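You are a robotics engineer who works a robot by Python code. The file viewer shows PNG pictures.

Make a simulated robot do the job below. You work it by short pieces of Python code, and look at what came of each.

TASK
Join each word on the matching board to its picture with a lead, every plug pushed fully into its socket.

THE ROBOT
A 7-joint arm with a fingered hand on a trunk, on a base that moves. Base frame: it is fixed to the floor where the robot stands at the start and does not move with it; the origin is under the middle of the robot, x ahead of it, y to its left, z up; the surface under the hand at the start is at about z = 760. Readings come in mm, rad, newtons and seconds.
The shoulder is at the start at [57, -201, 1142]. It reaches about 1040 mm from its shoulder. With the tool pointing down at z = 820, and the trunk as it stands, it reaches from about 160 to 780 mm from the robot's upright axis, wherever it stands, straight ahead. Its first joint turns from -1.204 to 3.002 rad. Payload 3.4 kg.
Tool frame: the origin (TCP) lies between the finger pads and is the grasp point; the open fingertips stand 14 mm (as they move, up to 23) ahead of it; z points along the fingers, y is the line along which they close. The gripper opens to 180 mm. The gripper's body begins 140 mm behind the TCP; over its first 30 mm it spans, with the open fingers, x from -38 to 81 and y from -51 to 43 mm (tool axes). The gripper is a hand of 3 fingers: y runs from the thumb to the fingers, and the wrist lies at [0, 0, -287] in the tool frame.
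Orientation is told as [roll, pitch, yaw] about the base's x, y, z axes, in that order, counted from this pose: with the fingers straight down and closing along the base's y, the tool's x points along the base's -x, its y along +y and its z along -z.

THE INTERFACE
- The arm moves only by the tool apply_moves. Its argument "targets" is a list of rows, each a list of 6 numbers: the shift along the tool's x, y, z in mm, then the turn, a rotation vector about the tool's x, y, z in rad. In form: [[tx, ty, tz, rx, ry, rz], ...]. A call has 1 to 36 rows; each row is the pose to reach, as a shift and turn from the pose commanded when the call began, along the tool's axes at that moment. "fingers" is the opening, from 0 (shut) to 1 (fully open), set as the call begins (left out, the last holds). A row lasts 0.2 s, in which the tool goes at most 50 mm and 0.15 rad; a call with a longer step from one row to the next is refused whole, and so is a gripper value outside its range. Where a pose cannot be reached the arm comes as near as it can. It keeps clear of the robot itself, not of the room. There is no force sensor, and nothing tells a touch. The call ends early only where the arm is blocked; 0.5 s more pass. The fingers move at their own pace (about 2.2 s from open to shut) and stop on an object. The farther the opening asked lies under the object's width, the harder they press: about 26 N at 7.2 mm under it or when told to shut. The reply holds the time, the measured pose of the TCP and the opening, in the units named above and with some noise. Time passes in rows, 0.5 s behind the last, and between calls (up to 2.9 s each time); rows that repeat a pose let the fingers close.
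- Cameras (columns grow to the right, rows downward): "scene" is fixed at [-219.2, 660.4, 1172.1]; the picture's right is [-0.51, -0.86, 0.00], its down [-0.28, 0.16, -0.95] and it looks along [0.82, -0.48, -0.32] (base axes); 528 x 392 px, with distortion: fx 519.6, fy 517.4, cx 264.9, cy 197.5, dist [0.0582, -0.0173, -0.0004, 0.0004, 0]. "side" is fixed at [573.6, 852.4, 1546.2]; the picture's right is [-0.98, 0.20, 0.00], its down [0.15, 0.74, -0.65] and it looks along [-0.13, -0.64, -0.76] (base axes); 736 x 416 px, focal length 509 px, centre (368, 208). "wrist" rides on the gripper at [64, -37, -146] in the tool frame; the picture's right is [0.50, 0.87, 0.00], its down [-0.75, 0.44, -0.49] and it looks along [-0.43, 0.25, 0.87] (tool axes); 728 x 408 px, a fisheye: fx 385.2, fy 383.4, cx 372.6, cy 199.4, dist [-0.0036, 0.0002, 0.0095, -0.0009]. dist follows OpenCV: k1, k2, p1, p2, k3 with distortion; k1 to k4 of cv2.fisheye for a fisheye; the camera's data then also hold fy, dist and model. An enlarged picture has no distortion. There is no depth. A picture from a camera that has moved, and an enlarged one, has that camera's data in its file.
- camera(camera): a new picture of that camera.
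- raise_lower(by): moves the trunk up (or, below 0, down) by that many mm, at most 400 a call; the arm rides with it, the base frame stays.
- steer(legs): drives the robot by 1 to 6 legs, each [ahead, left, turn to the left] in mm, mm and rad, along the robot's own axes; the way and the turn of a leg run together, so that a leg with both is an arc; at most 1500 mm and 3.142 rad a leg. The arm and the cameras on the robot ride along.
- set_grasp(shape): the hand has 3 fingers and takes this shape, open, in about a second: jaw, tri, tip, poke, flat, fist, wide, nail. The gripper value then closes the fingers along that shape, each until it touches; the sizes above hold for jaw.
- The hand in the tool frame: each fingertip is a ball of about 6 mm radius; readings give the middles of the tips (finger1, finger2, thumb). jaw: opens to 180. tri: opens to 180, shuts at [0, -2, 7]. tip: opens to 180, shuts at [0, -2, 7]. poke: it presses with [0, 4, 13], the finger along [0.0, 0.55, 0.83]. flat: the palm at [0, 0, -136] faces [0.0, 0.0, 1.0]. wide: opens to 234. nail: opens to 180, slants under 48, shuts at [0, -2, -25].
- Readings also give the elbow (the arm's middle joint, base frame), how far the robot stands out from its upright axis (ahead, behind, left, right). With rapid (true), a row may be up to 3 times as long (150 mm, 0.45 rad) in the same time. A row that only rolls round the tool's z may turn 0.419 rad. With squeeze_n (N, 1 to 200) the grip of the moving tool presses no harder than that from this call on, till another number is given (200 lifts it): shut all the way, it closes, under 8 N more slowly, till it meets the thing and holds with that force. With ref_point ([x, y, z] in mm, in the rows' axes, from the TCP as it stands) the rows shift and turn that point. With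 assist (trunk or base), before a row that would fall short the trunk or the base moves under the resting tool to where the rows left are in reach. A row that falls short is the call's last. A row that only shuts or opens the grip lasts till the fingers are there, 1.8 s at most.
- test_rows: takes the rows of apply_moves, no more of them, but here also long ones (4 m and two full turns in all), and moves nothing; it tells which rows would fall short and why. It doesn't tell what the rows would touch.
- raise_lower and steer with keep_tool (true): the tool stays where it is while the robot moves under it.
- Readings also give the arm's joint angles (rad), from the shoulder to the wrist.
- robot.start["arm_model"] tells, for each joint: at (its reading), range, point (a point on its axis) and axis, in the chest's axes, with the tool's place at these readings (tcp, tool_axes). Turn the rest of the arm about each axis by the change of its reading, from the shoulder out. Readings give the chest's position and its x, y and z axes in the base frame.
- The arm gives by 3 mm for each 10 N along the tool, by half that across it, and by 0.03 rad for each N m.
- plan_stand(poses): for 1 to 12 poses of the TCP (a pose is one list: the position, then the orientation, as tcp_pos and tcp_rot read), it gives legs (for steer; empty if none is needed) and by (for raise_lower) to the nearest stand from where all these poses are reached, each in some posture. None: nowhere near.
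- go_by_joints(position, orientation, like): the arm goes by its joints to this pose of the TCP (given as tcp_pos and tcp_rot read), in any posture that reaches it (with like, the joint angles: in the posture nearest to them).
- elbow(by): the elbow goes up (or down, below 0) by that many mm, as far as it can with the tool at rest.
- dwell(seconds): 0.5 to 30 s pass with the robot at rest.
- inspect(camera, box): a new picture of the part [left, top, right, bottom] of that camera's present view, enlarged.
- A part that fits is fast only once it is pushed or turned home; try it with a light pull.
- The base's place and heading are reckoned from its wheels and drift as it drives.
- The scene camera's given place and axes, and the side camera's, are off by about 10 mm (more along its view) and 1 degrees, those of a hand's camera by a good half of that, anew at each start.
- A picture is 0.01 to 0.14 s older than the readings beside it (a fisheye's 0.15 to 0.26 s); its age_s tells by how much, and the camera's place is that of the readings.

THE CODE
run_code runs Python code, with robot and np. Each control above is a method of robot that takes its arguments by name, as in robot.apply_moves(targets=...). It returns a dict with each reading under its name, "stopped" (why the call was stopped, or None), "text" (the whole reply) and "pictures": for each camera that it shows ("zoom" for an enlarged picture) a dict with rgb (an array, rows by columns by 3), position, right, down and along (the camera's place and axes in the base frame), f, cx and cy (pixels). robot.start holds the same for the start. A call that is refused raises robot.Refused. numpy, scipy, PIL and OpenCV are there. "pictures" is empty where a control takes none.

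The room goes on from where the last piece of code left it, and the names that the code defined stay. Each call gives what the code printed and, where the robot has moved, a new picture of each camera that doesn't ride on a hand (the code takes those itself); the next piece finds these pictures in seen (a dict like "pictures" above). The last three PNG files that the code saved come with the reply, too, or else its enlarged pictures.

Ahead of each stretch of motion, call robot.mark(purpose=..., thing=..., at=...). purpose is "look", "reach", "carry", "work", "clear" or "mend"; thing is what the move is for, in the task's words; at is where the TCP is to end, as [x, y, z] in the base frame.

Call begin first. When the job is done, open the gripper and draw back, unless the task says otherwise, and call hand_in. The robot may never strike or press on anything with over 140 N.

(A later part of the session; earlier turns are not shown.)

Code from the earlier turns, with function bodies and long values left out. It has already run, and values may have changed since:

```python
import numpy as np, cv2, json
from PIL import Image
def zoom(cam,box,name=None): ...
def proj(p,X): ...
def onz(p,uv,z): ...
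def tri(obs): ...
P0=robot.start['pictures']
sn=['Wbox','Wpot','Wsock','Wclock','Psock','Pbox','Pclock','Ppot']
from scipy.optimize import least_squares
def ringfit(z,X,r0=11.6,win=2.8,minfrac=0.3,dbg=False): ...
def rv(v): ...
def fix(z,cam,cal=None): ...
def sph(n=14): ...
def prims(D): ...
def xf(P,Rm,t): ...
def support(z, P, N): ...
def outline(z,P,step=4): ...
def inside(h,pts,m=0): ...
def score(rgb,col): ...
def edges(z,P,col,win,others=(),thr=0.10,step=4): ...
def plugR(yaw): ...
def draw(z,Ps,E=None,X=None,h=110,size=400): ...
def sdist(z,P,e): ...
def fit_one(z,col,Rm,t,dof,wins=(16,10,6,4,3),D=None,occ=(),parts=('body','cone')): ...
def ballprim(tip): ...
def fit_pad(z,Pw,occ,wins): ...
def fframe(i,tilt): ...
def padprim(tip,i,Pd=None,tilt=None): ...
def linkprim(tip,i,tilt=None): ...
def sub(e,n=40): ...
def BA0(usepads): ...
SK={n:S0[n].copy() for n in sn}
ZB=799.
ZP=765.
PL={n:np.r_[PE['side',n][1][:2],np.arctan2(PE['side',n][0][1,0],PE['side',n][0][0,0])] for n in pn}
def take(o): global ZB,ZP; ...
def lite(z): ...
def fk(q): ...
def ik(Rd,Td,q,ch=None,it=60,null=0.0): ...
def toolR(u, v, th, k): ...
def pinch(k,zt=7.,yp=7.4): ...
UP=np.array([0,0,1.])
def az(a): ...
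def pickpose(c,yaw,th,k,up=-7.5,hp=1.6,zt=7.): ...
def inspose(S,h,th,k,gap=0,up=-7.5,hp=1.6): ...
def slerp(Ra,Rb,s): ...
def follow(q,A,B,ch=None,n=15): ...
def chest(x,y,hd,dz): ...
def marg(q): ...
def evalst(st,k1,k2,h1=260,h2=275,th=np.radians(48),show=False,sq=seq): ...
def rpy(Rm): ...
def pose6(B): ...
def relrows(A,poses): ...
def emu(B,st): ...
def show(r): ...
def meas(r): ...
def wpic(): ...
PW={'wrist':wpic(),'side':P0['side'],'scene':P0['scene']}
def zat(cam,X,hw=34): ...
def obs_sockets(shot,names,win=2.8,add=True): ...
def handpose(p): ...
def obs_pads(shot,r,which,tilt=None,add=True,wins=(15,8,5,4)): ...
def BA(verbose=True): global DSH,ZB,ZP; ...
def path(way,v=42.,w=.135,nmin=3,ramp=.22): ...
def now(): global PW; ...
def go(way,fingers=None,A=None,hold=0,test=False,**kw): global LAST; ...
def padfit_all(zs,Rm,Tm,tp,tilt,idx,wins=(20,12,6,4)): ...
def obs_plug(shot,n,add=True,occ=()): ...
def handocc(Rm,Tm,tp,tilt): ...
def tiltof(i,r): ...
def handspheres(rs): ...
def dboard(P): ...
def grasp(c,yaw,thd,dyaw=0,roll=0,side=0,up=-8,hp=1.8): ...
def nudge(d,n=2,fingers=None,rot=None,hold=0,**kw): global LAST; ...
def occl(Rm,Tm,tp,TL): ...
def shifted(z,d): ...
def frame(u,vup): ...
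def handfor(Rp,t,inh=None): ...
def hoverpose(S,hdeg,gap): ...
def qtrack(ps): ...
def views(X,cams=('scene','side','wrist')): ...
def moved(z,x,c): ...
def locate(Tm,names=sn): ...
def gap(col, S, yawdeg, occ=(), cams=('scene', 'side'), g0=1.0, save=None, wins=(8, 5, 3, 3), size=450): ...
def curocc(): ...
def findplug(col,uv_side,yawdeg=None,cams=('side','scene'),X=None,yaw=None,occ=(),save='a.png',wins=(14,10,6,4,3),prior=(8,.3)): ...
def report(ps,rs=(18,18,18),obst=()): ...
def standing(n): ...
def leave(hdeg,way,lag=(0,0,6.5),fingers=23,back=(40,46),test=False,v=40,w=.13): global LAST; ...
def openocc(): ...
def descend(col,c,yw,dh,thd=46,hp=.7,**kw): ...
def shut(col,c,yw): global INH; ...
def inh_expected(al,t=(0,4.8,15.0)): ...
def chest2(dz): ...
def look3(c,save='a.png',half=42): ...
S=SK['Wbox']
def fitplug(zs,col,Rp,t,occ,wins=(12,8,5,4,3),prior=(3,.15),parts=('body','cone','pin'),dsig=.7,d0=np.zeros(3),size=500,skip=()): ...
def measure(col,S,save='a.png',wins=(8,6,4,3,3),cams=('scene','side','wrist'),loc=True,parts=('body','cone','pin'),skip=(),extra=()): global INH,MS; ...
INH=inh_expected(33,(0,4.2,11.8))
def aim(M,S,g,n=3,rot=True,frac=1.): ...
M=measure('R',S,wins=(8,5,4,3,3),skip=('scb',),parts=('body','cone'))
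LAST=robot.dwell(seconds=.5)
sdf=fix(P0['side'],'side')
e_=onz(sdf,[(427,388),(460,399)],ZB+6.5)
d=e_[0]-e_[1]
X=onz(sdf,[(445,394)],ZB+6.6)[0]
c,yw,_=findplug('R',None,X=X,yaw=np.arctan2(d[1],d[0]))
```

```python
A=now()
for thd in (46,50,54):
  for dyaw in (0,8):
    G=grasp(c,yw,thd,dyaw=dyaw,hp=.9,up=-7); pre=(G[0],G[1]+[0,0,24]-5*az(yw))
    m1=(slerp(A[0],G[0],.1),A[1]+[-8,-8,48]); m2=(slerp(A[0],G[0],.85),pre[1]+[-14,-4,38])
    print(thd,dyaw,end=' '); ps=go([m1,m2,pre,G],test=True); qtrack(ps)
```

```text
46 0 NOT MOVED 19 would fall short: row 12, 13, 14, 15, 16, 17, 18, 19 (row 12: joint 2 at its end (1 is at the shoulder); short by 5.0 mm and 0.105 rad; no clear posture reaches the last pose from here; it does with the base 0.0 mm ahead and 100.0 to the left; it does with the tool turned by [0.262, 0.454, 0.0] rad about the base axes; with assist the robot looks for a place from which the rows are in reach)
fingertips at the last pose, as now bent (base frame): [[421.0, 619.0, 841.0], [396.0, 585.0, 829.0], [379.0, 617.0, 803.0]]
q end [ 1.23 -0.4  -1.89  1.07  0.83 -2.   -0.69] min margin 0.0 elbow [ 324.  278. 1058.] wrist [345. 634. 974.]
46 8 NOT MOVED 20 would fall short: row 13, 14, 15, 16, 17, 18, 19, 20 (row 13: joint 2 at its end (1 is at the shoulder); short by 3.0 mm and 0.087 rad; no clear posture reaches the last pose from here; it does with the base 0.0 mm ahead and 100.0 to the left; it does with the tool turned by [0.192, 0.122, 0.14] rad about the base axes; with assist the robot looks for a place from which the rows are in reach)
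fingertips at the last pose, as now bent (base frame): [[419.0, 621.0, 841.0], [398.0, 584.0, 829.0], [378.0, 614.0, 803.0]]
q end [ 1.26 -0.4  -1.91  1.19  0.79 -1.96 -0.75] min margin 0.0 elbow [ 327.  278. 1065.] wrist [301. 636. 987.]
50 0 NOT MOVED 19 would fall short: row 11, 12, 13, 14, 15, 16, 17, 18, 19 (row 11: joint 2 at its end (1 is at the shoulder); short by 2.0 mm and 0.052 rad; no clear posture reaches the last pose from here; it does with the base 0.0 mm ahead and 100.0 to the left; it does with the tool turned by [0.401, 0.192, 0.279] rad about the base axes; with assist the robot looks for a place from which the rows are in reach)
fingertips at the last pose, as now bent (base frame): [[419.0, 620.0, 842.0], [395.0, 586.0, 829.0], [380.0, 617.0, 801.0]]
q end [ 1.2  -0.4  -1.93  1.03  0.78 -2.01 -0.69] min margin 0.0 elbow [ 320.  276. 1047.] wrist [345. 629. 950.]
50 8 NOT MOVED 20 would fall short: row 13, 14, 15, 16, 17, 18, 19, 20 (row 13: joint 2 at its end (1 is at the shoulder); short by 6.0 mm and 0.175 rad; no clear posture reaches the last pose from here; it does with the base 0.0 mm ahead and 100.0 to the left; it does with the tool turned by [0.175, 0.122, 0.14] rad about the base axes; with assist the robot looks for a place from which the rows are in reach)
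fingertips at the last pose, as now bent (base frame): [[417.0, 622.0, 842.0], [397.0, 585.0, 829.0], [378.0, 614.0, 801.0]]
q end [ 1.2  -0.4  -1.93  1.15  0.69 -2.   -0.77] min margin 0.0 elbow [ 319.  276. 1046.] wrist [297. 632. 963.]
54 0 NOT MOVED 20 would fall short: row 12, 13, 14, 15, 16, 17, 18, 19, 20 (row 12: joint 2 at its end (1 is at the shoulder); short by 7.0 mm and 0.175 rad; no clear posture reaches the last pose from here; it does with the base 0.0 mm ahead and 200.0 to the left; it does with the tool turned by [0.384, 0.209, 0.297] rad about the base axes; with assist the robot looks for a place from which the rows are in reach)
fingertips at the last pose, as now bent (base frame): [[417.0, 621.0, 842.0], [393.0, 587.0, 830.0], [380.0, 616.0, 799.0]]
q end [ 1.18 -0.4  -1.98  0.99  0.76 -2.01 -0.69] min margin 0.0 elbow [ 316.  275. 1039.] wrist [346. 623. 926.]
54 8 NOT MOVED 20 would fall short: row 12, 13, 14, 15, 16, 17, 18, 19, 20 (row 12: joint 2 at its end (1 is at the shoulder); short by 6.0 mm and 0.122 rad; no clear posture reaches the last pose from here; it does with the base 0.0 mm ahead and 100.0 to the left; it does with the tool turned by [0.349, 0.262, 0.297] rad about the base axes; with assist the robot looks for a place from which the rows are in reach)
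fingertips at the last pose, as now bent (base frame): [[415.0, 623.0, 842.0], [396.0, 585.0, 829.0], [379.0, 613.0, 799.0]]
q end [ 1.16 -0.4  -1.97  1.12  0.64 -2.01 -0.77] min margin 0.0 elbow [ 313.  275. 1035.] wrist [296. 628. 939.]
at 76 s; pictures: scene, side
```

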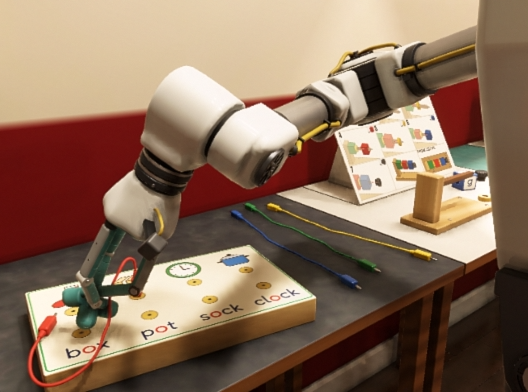

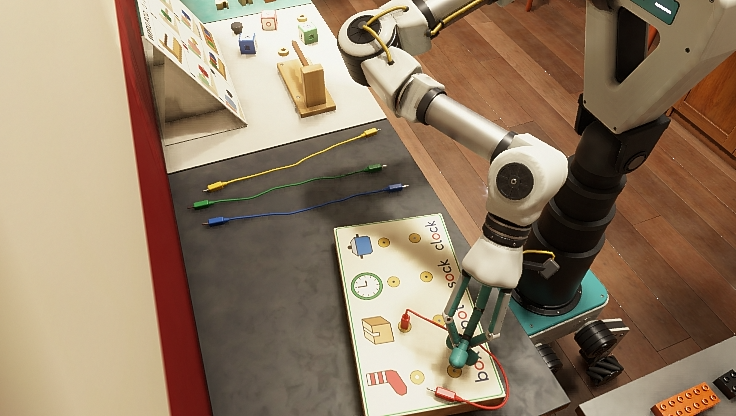

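```python
def chest3(x,y,hd,dz):
    s=-dz/140; pit=.021+s*(.127-.021); Rz=rv([0,0,hd])
    return Rz@rv([0,pit,0]),np.array([x,y,0])+Rz@np.array([13+s*24,-4,1283+dz])
def upright(S,hdeg,z=32): return toolR(-UP,az(np.radians(hdeg)),np.pi/2,2),S+[0,0,z]
INH=inh_expected(35); tt=54
def mkplan(hW=(230,260,280,240),hP=(310,315,275)):
    P=[('Rf',grasp(c,yw,tt)),('Wbox',hoverpose(SK['Wbox'],hW[0],0)),('up',upright(SK['Wbox'],hW[0]))]
    for a,s1,h1,cf,yf,s2,h2 in (('Bn','Wsock',hW[1],[640,235],-.75,'Psock',hP[0]),('Gn','Wclock',hW[2],[655,170],-.6,'Pclock',hP[1]),('Yn','Ppot',hP[2],[670,130],-.7,'Wpot',hW[3])):
        P+=[(a,grasp(np.r_[PL[a][:2],ZP],PL[a][2],tt)),(s1,hoverpose(SK[s1],h1,0)),('up',upright(SK[s1],h1)),('far',grasp([*cf,ZP],yf,tt)),(s2,hoverpose(SK[s2],h2,0)),('up',upright(SK[s2],h2))]
    return P
def evalplan(st,plan,show=False):
    ch=chest3(*st); q=np.array(LAST['joint angles']); A=now0; out=[]
    q,_,_,_=ik(*A,q,ch,it=40,null=.5)
    for nm,B in plan:
        q,wo,e,p=follow(q,A,B,ch,n=5); A=B; out.append(marg(q).min()-e/100)
        if show: print('  ',nm,q.round(2),round(wo,1),round(e,1),'margin',marg(q).min().round(2),'elbow',p[3].round(0))
    return np.array(out)
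now0=now(); plan=mkplan(); rs=[]
for x,y in ((-27,233),(-27,290),(-70,290),(-70,233),(20,290)):
    for hd in (.35,.55,.75,.95):
        for dz in (-80,0,60):
            o=evalplan((x,y,hd,dz),plan); rs.append((o.min(),o[0],(x,y,hd,dz),plan[o.argmin()][0]))
rs.sort(reverse=True)
for r_ in rs[:12]: print(np.round(r_[:2],2),r_[2:])
print([ (np.round(r_[:2],2),r_[2:]) for r_ in rs if r_[2][:2]==(-27,233) and r_[2][3]==-80])
evalplan(rs[0][2],plan,True)
```

```text
[0.17 0.17] ((-70, 233, 0.75, 60), 'Rf')
[0.15 0.17] ((-70, 233, 0.95, 60), 'up')
[0.15 0.15] ((-70, 290, 0.75, 60), 'Rf')
[0.13 0.13] ((-70, 290, 0.55, 60), 'Rf')
[0.12 0.12] ((-27, 233, 0.75, 60), 'Rf')
[0.1  0.12] ((-70, 233, 0.75, 0), 'Wsock')
[0.1 0.1] ((-70, 290, 0.55, 0), 'Rf')
[0.09 0.12] ((-27, 290, 0.75, 60), 'up')
[0.09 0.19] ((-70, 290, 0.95, 60), 'up')
[0.07 0.15] ((-27, 233, 0.95, 60), 'up')
[0.07 0.07] ((-27, 290, 0.55, 60), 'Rf')
[0.04 0.07] ((-27, 290, 0.55, 0), 'Wsock')
[(array([-0.88,  0.01]), ((-27, 233, 0.55, -80), 'Wsock')), (array([-1.52, -1.52]), ((-27, 233, 0.35, -80), 'Rf')), (array([-1.71,  0.12]), ((-27, 233, 0.75, -80), 'Wsock')), (array([-8.28,  0.19]), ((-27, 233, 0.95, -80), 'Wpot'))]
   Rf [ 0.96 -0.23 -1.88  0.75  0.69 -1.83 -0.63] 0.0 0.0 margin 0.17 elbow [ 223.  389. 1135.]
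   Wbox [ 0.6   0.64 -1.38  2.    0.15 -1.3   1.28] 0.0 0.0 margin 0.51 elbow [ 367.   81. 1082.]
   up [ 1.12  0.48 -1.59  1.64  1.18 -1.39  1.08] 0.0 0.0 margin 0.62 elbow [ 422.  209. 1197.]
   Bn [ 0.76  1.06 -1.41  1.31  2.07 -1.59  0.78] 0.0 0.0 margin 0.42 elbow [ 416.  -30. 1194.]
   Wsock [ 0.42  1.25 -1.37  2.25  0.25 -0.66  0.81] 0.0 0.0 margin 0.26 elbow [ 378. -116. 1212.]
   up [ 0.95  0.9  -1.53  2.11  1.03 -1.4   0.6 ] 0.0 0.0 margin 0.41 elbow [ 436.   40. 1196.]
   far [ 0.91  0.71 -1.81  1.43  0.54 -1.7  -0.52] 0.0 0.0 margin 0.31 elbow [ 419.  100. 1153.]
   Psock [ 0.87  0.72 -1.17  1.49  1.59 -1.07 -0.99] 0.0 0.0 margin 0.93 elbow [ 423.   96. 1160.]
   up [ 1.14  0.49 -1.58  1.51  1.23 -1.36 -0.46] 0.0 0.0 margin 0.65 elbow [ 427.  207. 1206.]
   Gn [ 0.79  1.08 -1.49  1.18  2.07 -1.65  0.59] 0.0 0.0 margin 0.36 elbow [ 418.  -35. 1202.]
   Wclock [ 0.4   1.49 -1.33  2.26  0.83 -0.37  0.  ] 0.0 0.0 margin 0.25 elbow [ 367. -160. 1290.]
   up [ 0.73  1.1  -1.38  2.27  0.95 -1.39  0.19] 0.0 0.0 margin 0.25 elbow [ 412.  -48. 1202.]
   far [ 0.69  0.91 -1.6   1.58  0.26 -1.62 -0.66] 0.0 0.0 margin 0.39 elbow [ 402.    6. 1146.]
   Pclock [ 0.67  1.09 -1.07  1.76  1.72 -1.07 -1.19] 0.0 0.0 margin 0.75 elbow [ 411.  -46. 1197.]
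   up [ 0.96  0.92 -1.48  1.98  1.1  -1.37 -0.51] 0.0 0.0 margin 0.53 elbow [ 438.   35. 1204.]
   Yn [ 0.72  1.21 -1.54  1.29  1.94 -1.63  0.4 ] 0.0 0.0 margin 0.38 elbow [ 404.  -82. 1223.]
   Ppot [ 0.44  1.48 -1.29  2.17  1.02 -0.37 -0.09] 0.0 0.0 margin 0.34 elbow [ 370. -157. 1290.]
   up [ 0.76  1.12 -1.34  2.14  1.03 -1.35  0.13] 0.0 0.0 margin 0.37 elbow [ 416.  -48. 1212.]
   far [ 0.7   0.94 -1.6   1.54  0.33 -1.6  -0.64] 0.0 0.0 margin 0.41 elbow [ 405.   -4. 1154.]
   Wpot [ 0.32  0.86 -1.16  2.19  0.13 -1.14  1.02] 0.0 0.0 margin 0.33 elbow [ 346.  -32. 1092.]
   up [ 1.04  0.69 -1.56  1.9   1.1  -1.41  0.95] 0.0 0.0 margin 0.6 elbow [ 437.  124. 1191.]
at 78 s; pictures: none, as the robot has not moved
```

```python
robot.mark(purpose='mend',thing="red lead's second plug, pushed out of the grip",at=[372,552,880])
B=nudge([0,0,5],n=1,fingers=24,hold=4)
zoom('side',[385,290,585,415],'b.png'); zoom('scene',[10,230,210,392],'c.png');
```

```text
None 79.0 moved [-0.45 -0.02  5.67] [0.1 1.2 0.6] asked [0. 0. 5.] grip 22.0 [[16.4, 8.2, 8.3], [-16.3, 8.5, 6.5], [0.0, -18.5, 7.2]]
at 79 s; pictures: scene, side, b.png, c.png
```

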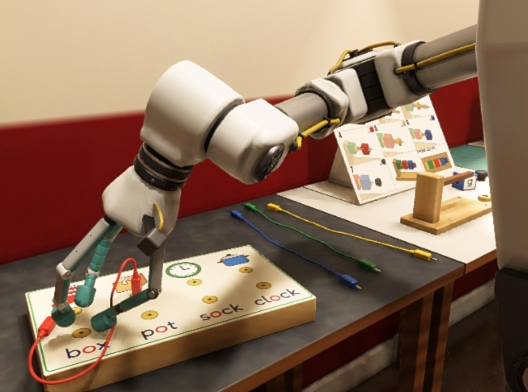

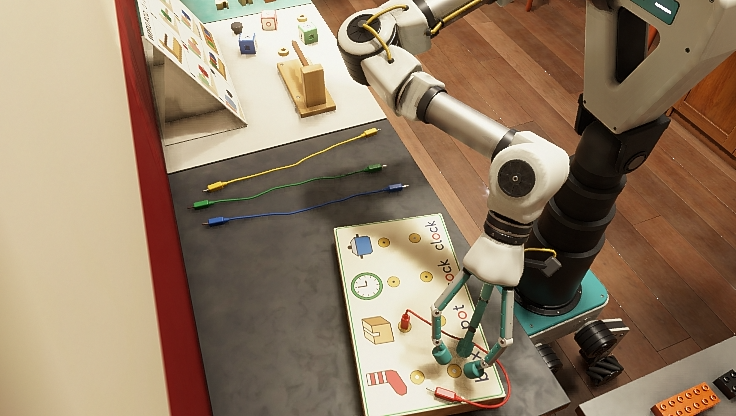

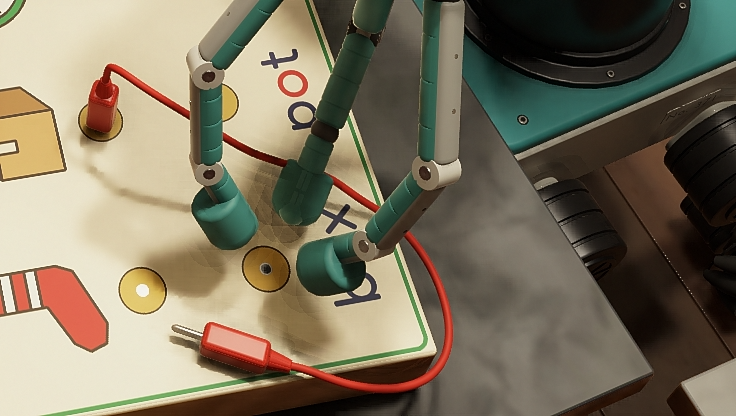

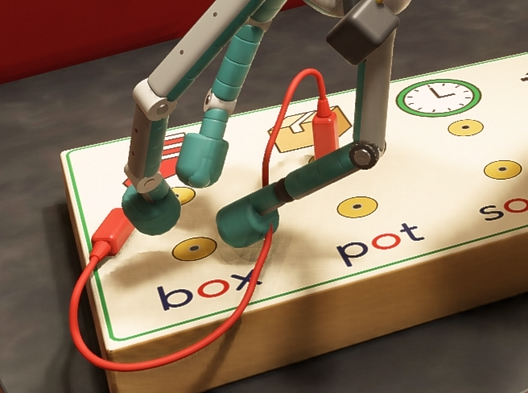

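```python
robot.mark(purpose='mend',thing="red lead's second plug, pushed out of the grip",at=[375,558,975])
LAST=robot.raise_lower(by=140); show(LAST)
if not LAST['stopped']:
    LAST=robot.steer(legs=[[-38,20,0.55]],keep_tool=True); show(LAST)
B=now(); Image.fromarray(PW['wrist']['rgb']).save('c.png'); print(LAST['chest axes'])
```

```text
{'stopped': None, 'time': 81.3, 'tcp_pos': [376.2, 557.8, 975.5], 'tcp_rot': [0.528, 0.012, -0.689], 'grip_width': 22.4, 'fingertips': [[15.8, 9.1, 7.9], [-16.3, 8.5, 6.5], [0.0, -18.5, 7.2]], 'joint angles': [0.883, 0.063, -1.424, 1.979, 0.489, -1.613, 0.997], 'elbow': [326.8, 107.6, 1100.8], 'robot x, y, heading': [-27.6, 232.7, 0.2], 'chest position': [-18.5, 228.6, 1344.2]}
{'stopped': None, 'time': 86.4, 'tcp_pos': [378.7, 554.4, 976.1], 'tcp_rot': [0.528, 0.017, -0.7], 'grip_width': 22.4, 'fingertips': [[15.8, 9.1, 7.9], [-16.3, 8.5, 6.5], [0.0, -18.5, 7.2]], 'joint angles': [0.747, 0.599, -1.141, 2.232, 0.469, -1.67, 1.161], 'elbow': [390.5, 116.1, 1106.8], 'robot x, y, heading': [-67.4, 233.6, 0.74], 'chest position': [-59.7, 230.5, 1343.3]}
[[0.7367, 0.6762, -0.0071], [-0.6762, 0.7367, 0.0034], [0.0075, 0.0023, 1.0]]
at 86 s; pictures: scene, side, c.png
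```

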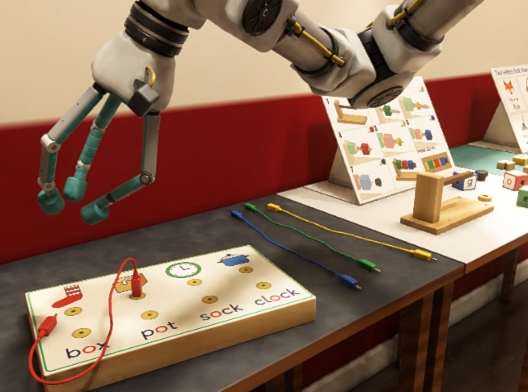

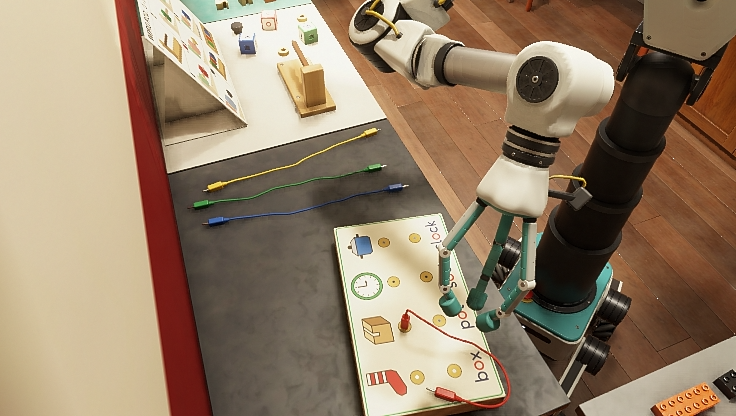

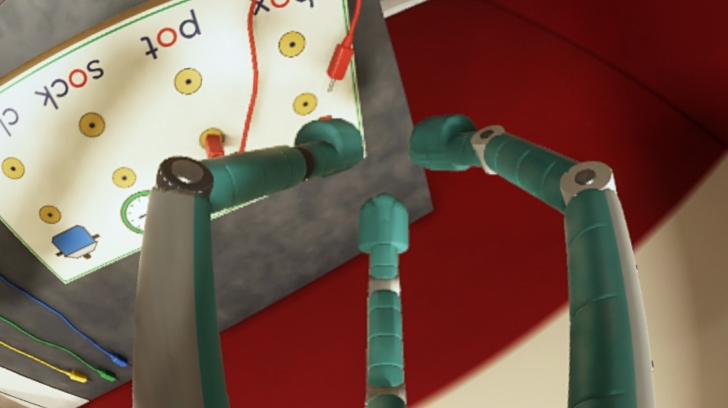

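```python
ODO=[np.eye(3),np.zeros(3)]
def odo(p):
    q=dict(p); q['position']=ODO[0]@p['position']+ODO[1]
    for k in ('right','down','along'): q[k]=ODO[0]@p[k]
    return q
def wpic(): return odo(robot.camera(camera='wrist')['pictures']['wrist'])
def zoom(cam,box,name=None):
    z=robot.inspect(camera=cam,box=[int(b) for b in box])['pictures']['zoom']
    if name: Image.fromarray(z['rgb']).save(name)
    return odo(z) if cam=='wrist' else z
def anchor(win=6):
    Rm,Tm=now(); ob=[]
    for n in sn:
        z=zat('wrist',SK[n],50)
        if z is None: continue
        zf=fix(z,'wrist'); o_=ringfit(zf,SK[n],r0=10.6,win=win,minfrac=.6)
        if o_ is None or abs(o_['r']-10.62)>.3 or o_['res']>.07: continue
        ob.append((n,zf,o_['uv']+.5)); print(n,(o_['c']-SK[n])[:2].round(2),round(o_['r'],2),end='; ')
    def f(x):
        r=[x/[10,10,.8,.003,.003,.02]]
        for n,z,uv in ob:
            q=moved(z,x,Tm); r.append((proj(q,SK[n])[0]-uv)*((SK[n]-q['position'])@q['along'])/q['f']/.08)
        return np.concatenate(r)
    s=least_squares(f,np.zeros(6),x_scale=[1,1,1,.003,.003,.003]); print('\n',s.x[:3].round(2),(s.x[3:]*1000).round(1),np.abs(s.fun[6:]).max().round(1))
    return s.x,Tm
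x,Tm=anchor()
Rz=rv([0,0,x[5]+.0015]); ODO[0]=Rz; ODO[1]=Tm-Rz@Tm+[x[0]-.2,x[1]-.1,0]
x,Tm=anchor(3)
c,yw,dh=findplug('R',None,X=c,yaw=yw,cams=('side','scene','wrist'))
```

```text
Wbox [-1.39 -0.61] 10.62; Wpot [-1.32 -0.34] 10.63; Wsock [-1.45 -0.01] 10.6; Wclock [-1.4   0.48] 10.6; Psock [-1.54 -0.55] 10.59; Pbox [-1.54 -0.31] 10.61; Pclock [-1.77  0.1 ] 10.54; Ppot [-1.88  0.67] 10.52; 
 [0.73 0.93 0.6 ] [-2.8 -1.6 -0.7] 0.8
Wbox [-0.81  0.28] 10.64; Wpot [-0.76  0.48] 10.63; Wsock [-0.77  0.81] 10.6; Wclock [-0.68  1.31] 10.6; Psock [-1.18  0.26] 10.57; Pbox [-1.09  0.53] 10.58; Pclock [-1.12  0.98] 10.54; Ppot [-1.18  1.54] 10.52; 
 [-0.14 -0.02  0.72] [-2.2 -3.3 -1.3] 0.8
plug [408.4 600.7 806.7] yaw -30.6 hand shift [-0.41 -1.02  2.47] res 0.27 {'sib': 103, 'sip': 40, 'sic': 31, 'scb': 88, 'scp': 14, 'scc': 16, 'wrb': 105, 'wrp': 34, 'wrc': 32}
at 86 s; pictures: a.png
```

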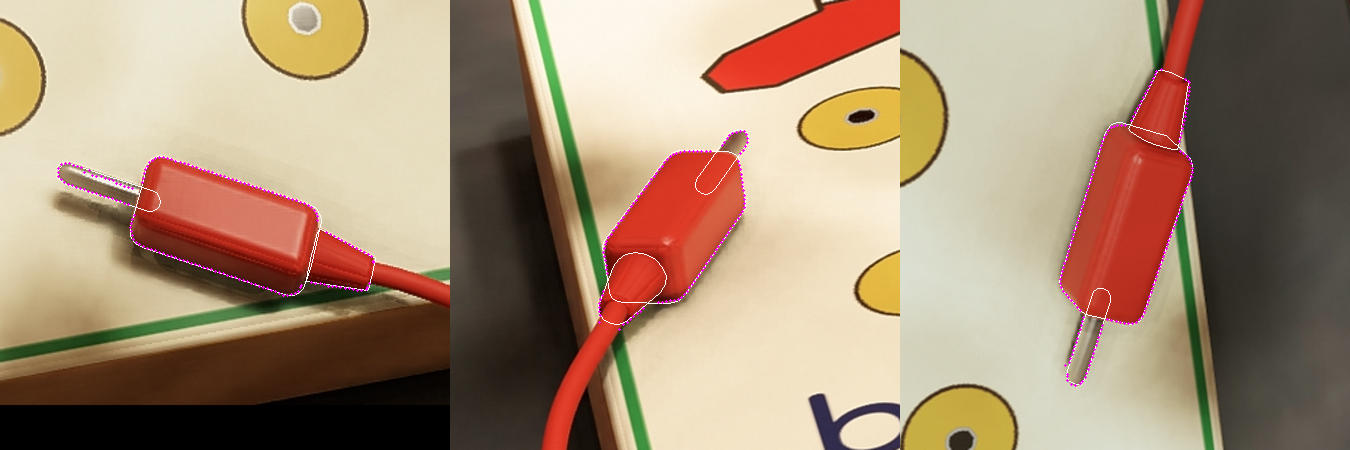

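```python
G=grasp(c,yw,54,hp=.9,up=-8); pre=(G[0],G[1]+[0,0,22]-4*az(yw)); A=now()
m1=(slerp(A[0],G[0],.85),pre[1]+[-6,-4,40])
robot.mark(purpose='mend',thing="red lead's second plug, pushed out of the grip",at=G[1].round().tolist())
ps=path([A,m1,pre,G]); qtrack(ps)
ps=go([m1,pre])
c,yw,dh=findplug('R',None,X=c,yaw=yw,cams=('side','scene','wrist'),occ=openocc())
```

```text
q end [ 1.12 -0.28 -2.16  0.79  1.02 -1.76 -0.53] min margin 0.13 elbow [ 233.  405. 1166.] wrist [201. 724. 986.]
{'stopped': None, 'time': 91.2, 'tcp_pos': [396.4, 607.3, 841.4], 'tcp_rot': [-0.945, -0.003, 1.039], 'grip_width': 22.4, 'fingertips': [[15.8, 9.1, 7.9], [-16.3, 8.5, 6.5], [0.0, -18.5, 7.2]], 'joint angles': [1.196, -0.234, -2.157, 0.949, 1.068, -1.805, -0.461], 'elbow': [254.3, 404.8, 1190.0], 'robot x, y, heading': [-67.4, 233.5, 0.74], 'chest position': [-61.1, 233.9, 1342.5]}
rows 19 off aim [0.67 0.62 0.15] [-1.6 -2.1 -0.2]
plug [408.4 600.7 806.7] yaw -30.5 hand shift [ 0.16 -0.17  2.26] res 0.35 {'sib': 70, 'sip': 40, 'sic': 23, 'scb': 16, 'scc': 15, 'wrb': 63, 'wrp': 24, 'wrc': 26}
at 91 s; pictures: scene, side, a.png
```

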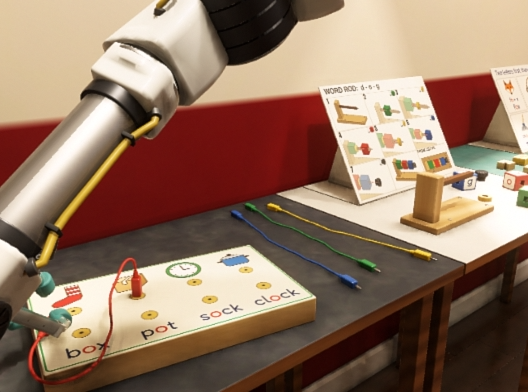

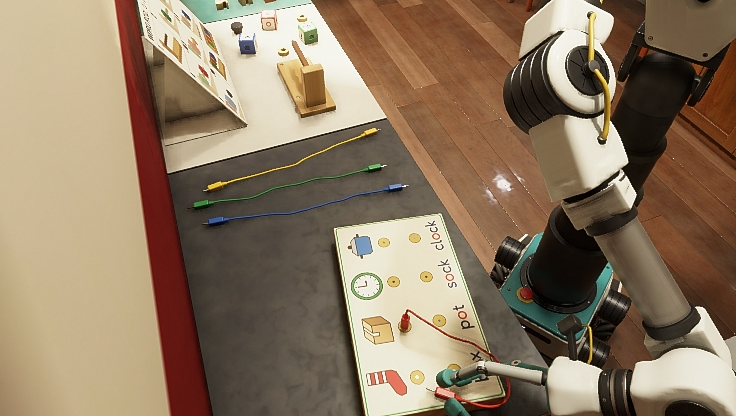

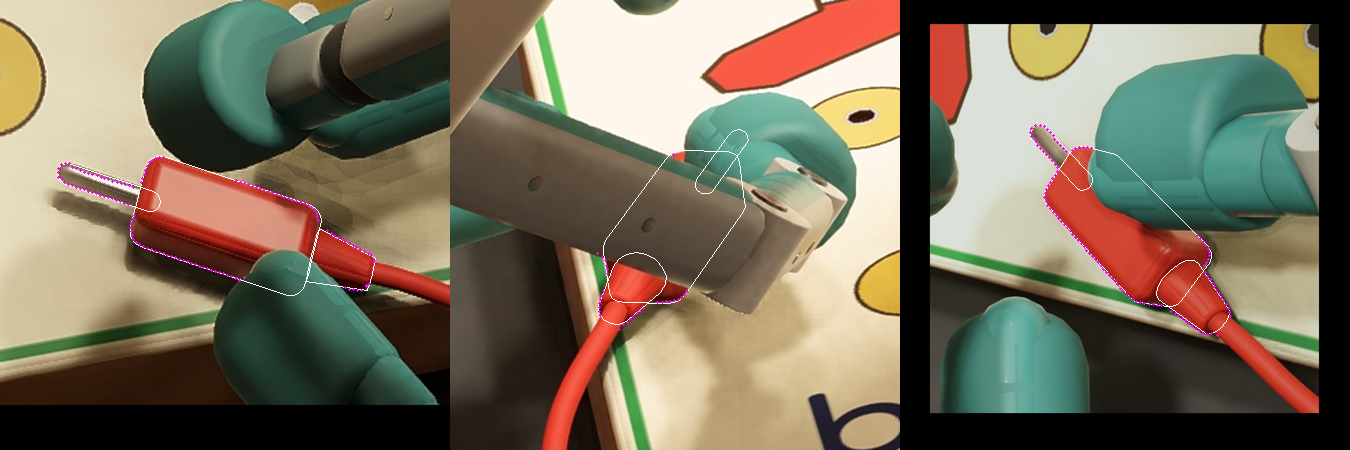

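```python
c,yw,dh=descend('R',c,yw,np.array([0,-.1,.8]),thd=54,hp=1.2,up=-8)
```

```text
{'stopped': None, 'time': 92.7, 'tcp_pos': [400.5, 602.5, 819.2], 'tcp_rot': [-0.944, 0.0, 1.034], 'grip_width': 22.4, 'fingertips': [[15.8, 9.1, 7.9], [-16.3, 8.5, 6.5], [0.0, -18.5, 7.2]], 'joint angles': [1.147, -0.255, -2.182, 0.867, 1.051, -1.763, -0.482], 'elbow': [242.4, 408.9, 1176.4], 'robot x, y, heading': [-67.4, 233.5, 0.74], 'chest position': [-61.1, 233.9, 1342.5]}
rows 6 off aim [ 0.03 -0.19  1.16] [-1.9 -2.2 -2.9]
plug [408.3 600.7 806.7] yaw -30.5 hand shift [-1.19 -1.46  2.94] res 0.35 {'sib': 58, 'sip': 35, 'sic': 31, 'scb': 52, 'scp': 14, 'wrb': 93, 'wrp': 17, 'wrc': 25}
tips in plug frame
 [[ -8.4 -17.7   2.6]
 [ -9.1  14.4   3.9]
 [  7.2  -1.9  25.4]]
at 93 s; pictures: scene, side, a.png
```

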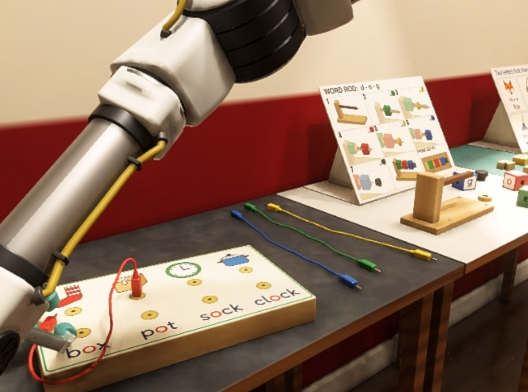

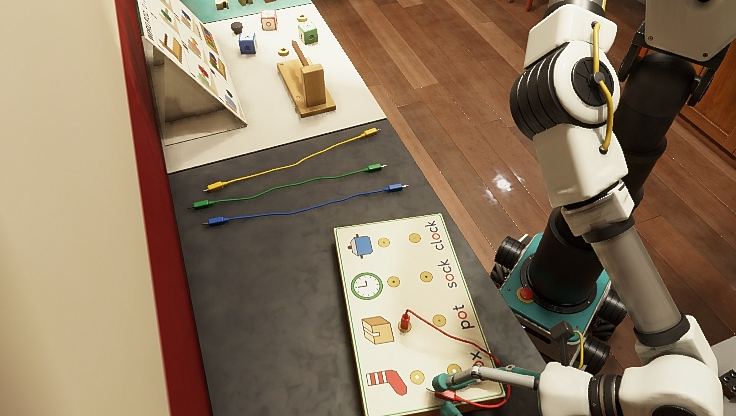

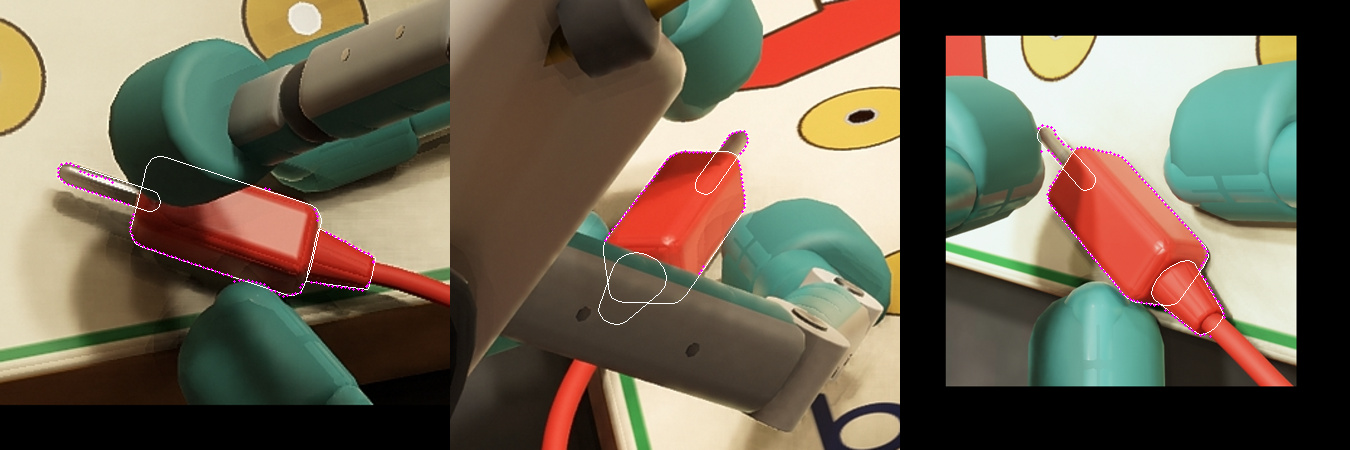

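```python
Rm,Tm=now(); x=locate(Tm); Rh,Th=rv(x[3:])@Rm,Tm+x[:3]; Rp=plugR(yw)
print(((np.array(LAST['fingertips'])@Rh.T+Th-c)@Rp).round(1))
```

```text
located on [('Wbox', [-1.0, 1.8]), ('Psock', [-1.6, 1.8])] shift [ 0.21 -1.51  1.21] [-0.6 -0.7  0.2] res 0.2
[[ -7.2 -17.    0.9]
 [ -7.9  15.1   2.2]
 [  8.4  -1.2  23.7]]
at 93 s; pictures: 615_zoom.png, 616_zoom.png
```

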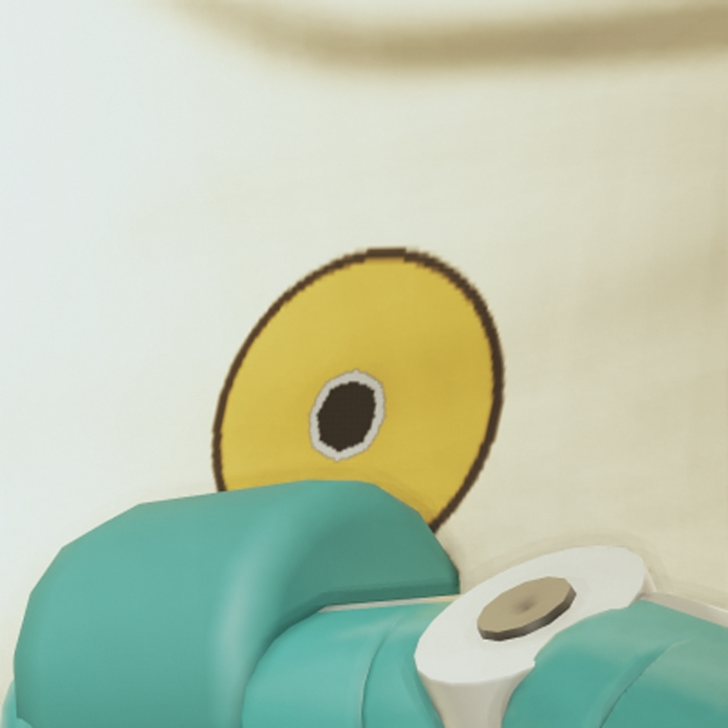

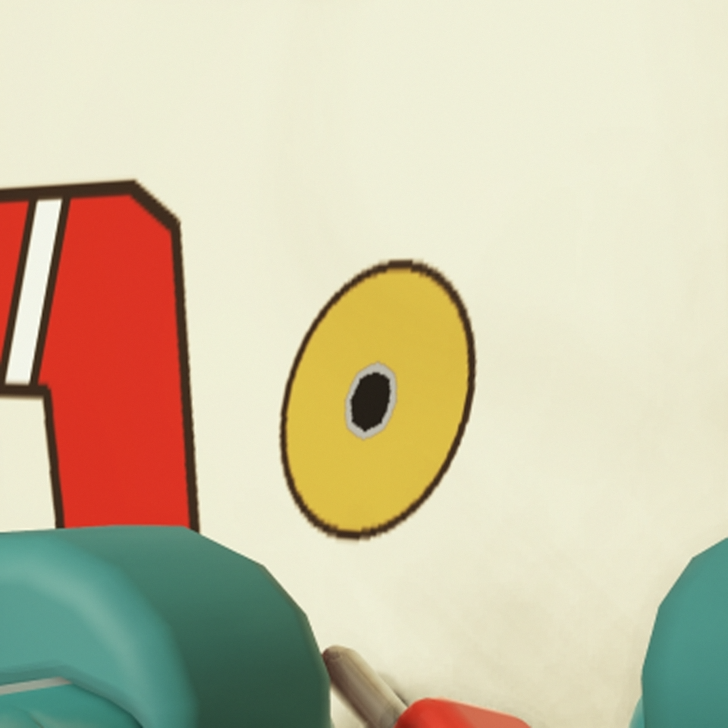

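```python
B=nudge(Rp@np.array([-1,.8,-1.8]),n=1)
B=nudge([0,0,0],n=1,fingers=8)
Rm,Tm=now(); Rh,Th=rv(x[3:])@Rm,Tm+x[:3]; print(((np.array(LAST['fingertips'])@Rh.T+Th-c)@Rp).round(1))
INH=(Rh.T@Rp,Rh.T@(c-Th)); print(INH)
look3(c,'b.png')
robot.mark(purpose='carry',thing="red lead's second plug",at=(Tm+[-3,-5,40]).round().tolist())
ps=go([(Rm,Tm+[0,0,15]),(Rm,Tm+[-3,-5,40])],v=16)
print(LAST['grip_width'],LAST['fingertips'])
look3(now()[1]+12*az(yw)-[0,0,12])
```

```text
None 93.4 moved [-0.42  0.17 -2.23] [-1.6  0.2 -0.3] asked [-0.45  1.2  -1.8 ] grip 22.4 [[16.0, 8.4, 6.7], [-16.2, 8.2, 7.0], [0.0, -18.5, 7.2]]
None 94.9 moved [-0.02  1.02 -0.4 ] [3.4 1.  1.2] asked [0. 0. 0.] grip 12.6 [[10.1, 2.5, 5.8], [-9.9, 3.8, 5.4], [-0.5, -3.8, 4.2]]
[[ -6.  -10.5   4.8]
 [ -7.1   9.5   4. ]
 [ -3.6   0.1  10.9]]
(array([[-0.002, -1.   , -0.   ],
       [-0.586,  0.001, -0.81 ],
       [ 0.81 , -0.001, -0.586]]), array([-0.398,  2.89 , 13.482]))
{'stopped': None, 'time': 96.7, 'tcp_pos': [396.8, 600.0, 858.3], 'tcp_rot': [-0.944, -0.002, 1.034], 'grip_width': 11.9, 'fingertips': [[9.6, 4.4, 6.4], [-10.1, 5.1, 6.2], [-0.5, -3.8, 4.2]], 'joint angles': [1.225, -0.183, -2.114, 1.056, 1.054, -1.855, -0.429], 'elbow': [274.9, 402.7, 1199.3], 'robot x, y, heading': [-67.4, 233.5, 0.74], 'chest position': [-60.9, 233.8, 1342.5]}
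rows 6 off aim [-0.68 -0.58  0.72] [-1.8 -0.2  1.9]
11.9 [[9.6, 4.4, 6.4], [-10.1, 5.1, 6.2], [-0.5, -3.8, 4.2]]
at 97 s; pictures: scene, side, b.png, a.png
```

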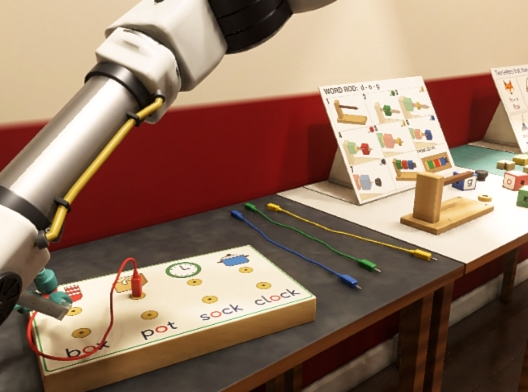

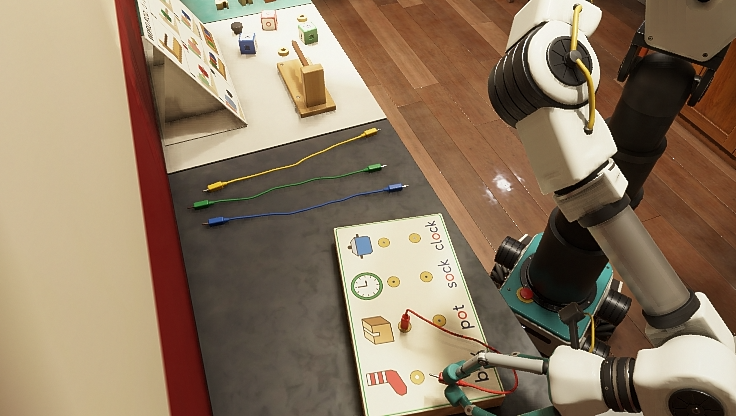

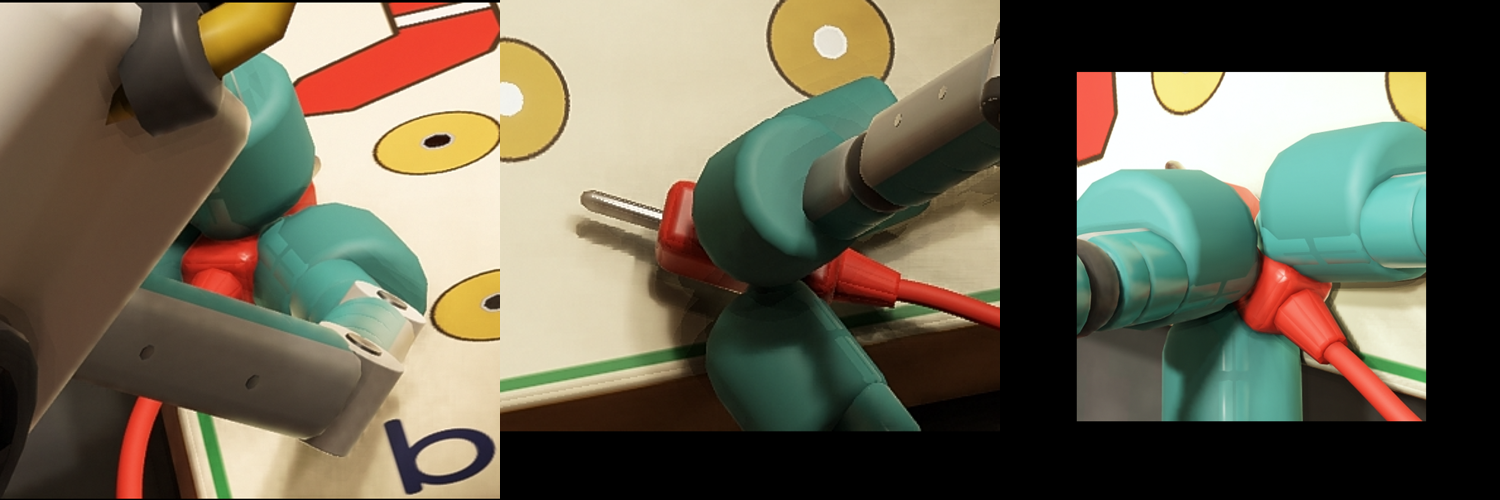

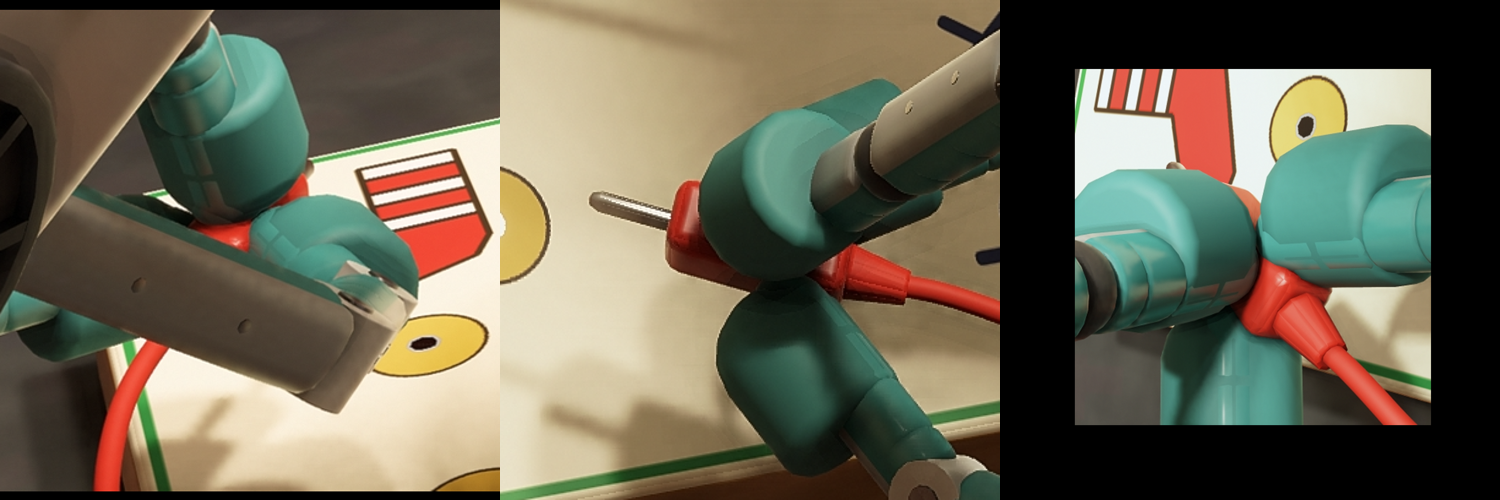

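```python
INH=inh_expected(35,(0,3.3,13.3)); S=SK['Wbox']; A=now(); H=hoverpose(S,335,9)
m1=(slerp(A[0],H[0],.85),H[1]+[2,6,20])
ps=path([A,m1,H],v=36,w=.13); qtrack(ps)
ob=np.vstack([standing('Pbox'),[[*(SK['Pbox']+[-15,10,65]),4]]])
print([int((np.linalg.norm(h[:,None,:3]-ob[None,:,:3],axis=2)-h[:,3:]).min()) for h in [xf(handspheres((15,15,8)),*p) for p in ps]],[int((p[0]@(INH[1]+29*INH[0][:,0])+p[1])[2]) for p in ps])
robot.mark(purpose='carry',thing="red lead's second plug to the socket of the word box",at=H[1].round().tolist())
ps=go([m1,H],v=36,w=.13)
M=measure('R',S,wins=(10,7,5,4,3,3))
```

```text
q end [ 1.1   0.61 -1.41  1.38  1.82 -1.2  -1.36] min margin 0.16 elbow [ 439.  157. 1195.] wrist [ 541.  492. 1082.]
[99, 98, 96, 93, 90, 86, 81, 76, 70, 65, 60, 55, 48, 46, 45] [845, 844, 842, 839, 837, 835, 832, 831, 829, 828, 827, 827, 819, 811, 809]
{'stopped': None, 'time': 100.4, 'tcp_pos': [392.6, 561.1, 847.2], 'tcp_rot': [0.617, -0.002, 1.13], 'grip_width': 10.4, 'fingertips': [[10.0, 4.8, 6.5], [-10.1, 5.1, 6.2], [0.0, -5.0, 5.5]], 'joint angles': [1.1, 0.616, -1.405, 1.4, 1.813, -1.196, -1.347], 'elbow': [437.4, 155.6, 1196.6], 'robot x, y, heading': [-67.4, 233.5, 0.74], 'chest position': [-58.3, 231.3, 1343.6]}
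rows 15 off aim [1.09 1.1  0.08] [ 5.1  5.5 -2.4]
located on [('Wbox', [-0.4, 1.2]), ('Psock', [-0.5, 1.2])] shift [ 0.48 -1.21 -0.06] [-0.4  0.2 -0.1] res 0.2
fit res 0.2 hand shift [-0.21 -0.12  0.05] {'scb': 64, 'scc': 9, 'scp': 39, 'sib': 23, 'wrb': 22, 'wrc': 18}
in-hand change [-0.08 -0.37  0.32] [-4.9 -0.2 -2.2] alpha 30.1
tip - socket [-0.67  1.67  8.81] axis [-0.073  0.063 -0.995]
at 100 s; pictures: scene, side, a.png
```

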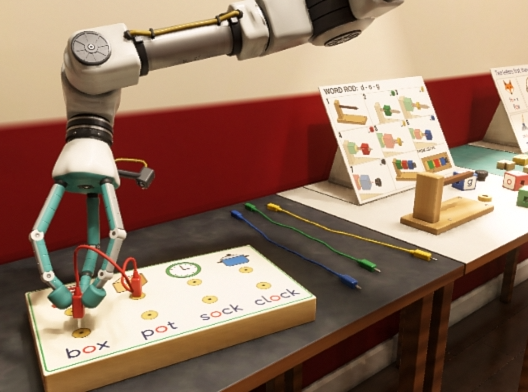

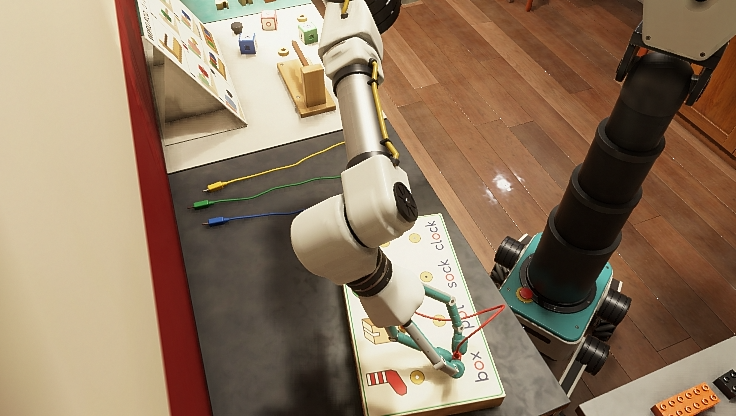

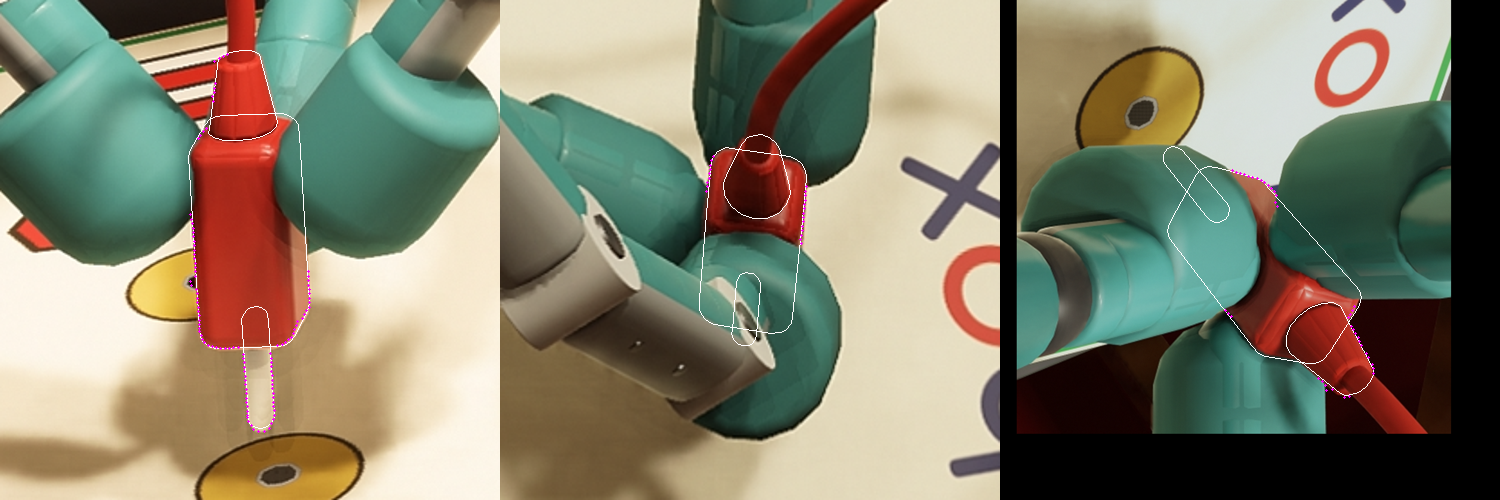

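```python
robot.mark(purpose='work',thing="red plug into the socket of the word box",at=(M['Th']+S-M['tip']-[0,0,14]).round().tolist())
B=aim(M,S,2.0,n=3)
M=measure('R',S,wins=(5,4,3,3))
```

```text
None 101.6 moved [-2.31  0.2  -6.21] [-68.7 -78.8   2. ] asked [-2.18  0.76 -5.76] grip 12.0 [[10.0, 4.8, 6.5], [-10.1, 5.1, 6.2], [0.0, -5.0, 5.5]]
located on [('Wbox', [-0.0, 0.9]), ('Psock', [-0.4, 1.1])] shift [ 0.53 -1.48  0.68] [-0.4  1.1 -1.2] res 0.4
fit res 0.28 hand shift [-0.15 -0.06  0.04] {'scb': 65, 'scc': 8, 'scp': 33, 'sib': 24, 'wrb': 20, 'wrc': 19}
in-hand change [ 0.04 -0.02 -0.27] [ 1.2 -0.2  0.2] alpha 31.3
tip - socket [ 0.83 -1.33  2.45] axis [ 0.024 -0.013 -1.   ]
at 102 s; pictures: scene, side, a.png
```

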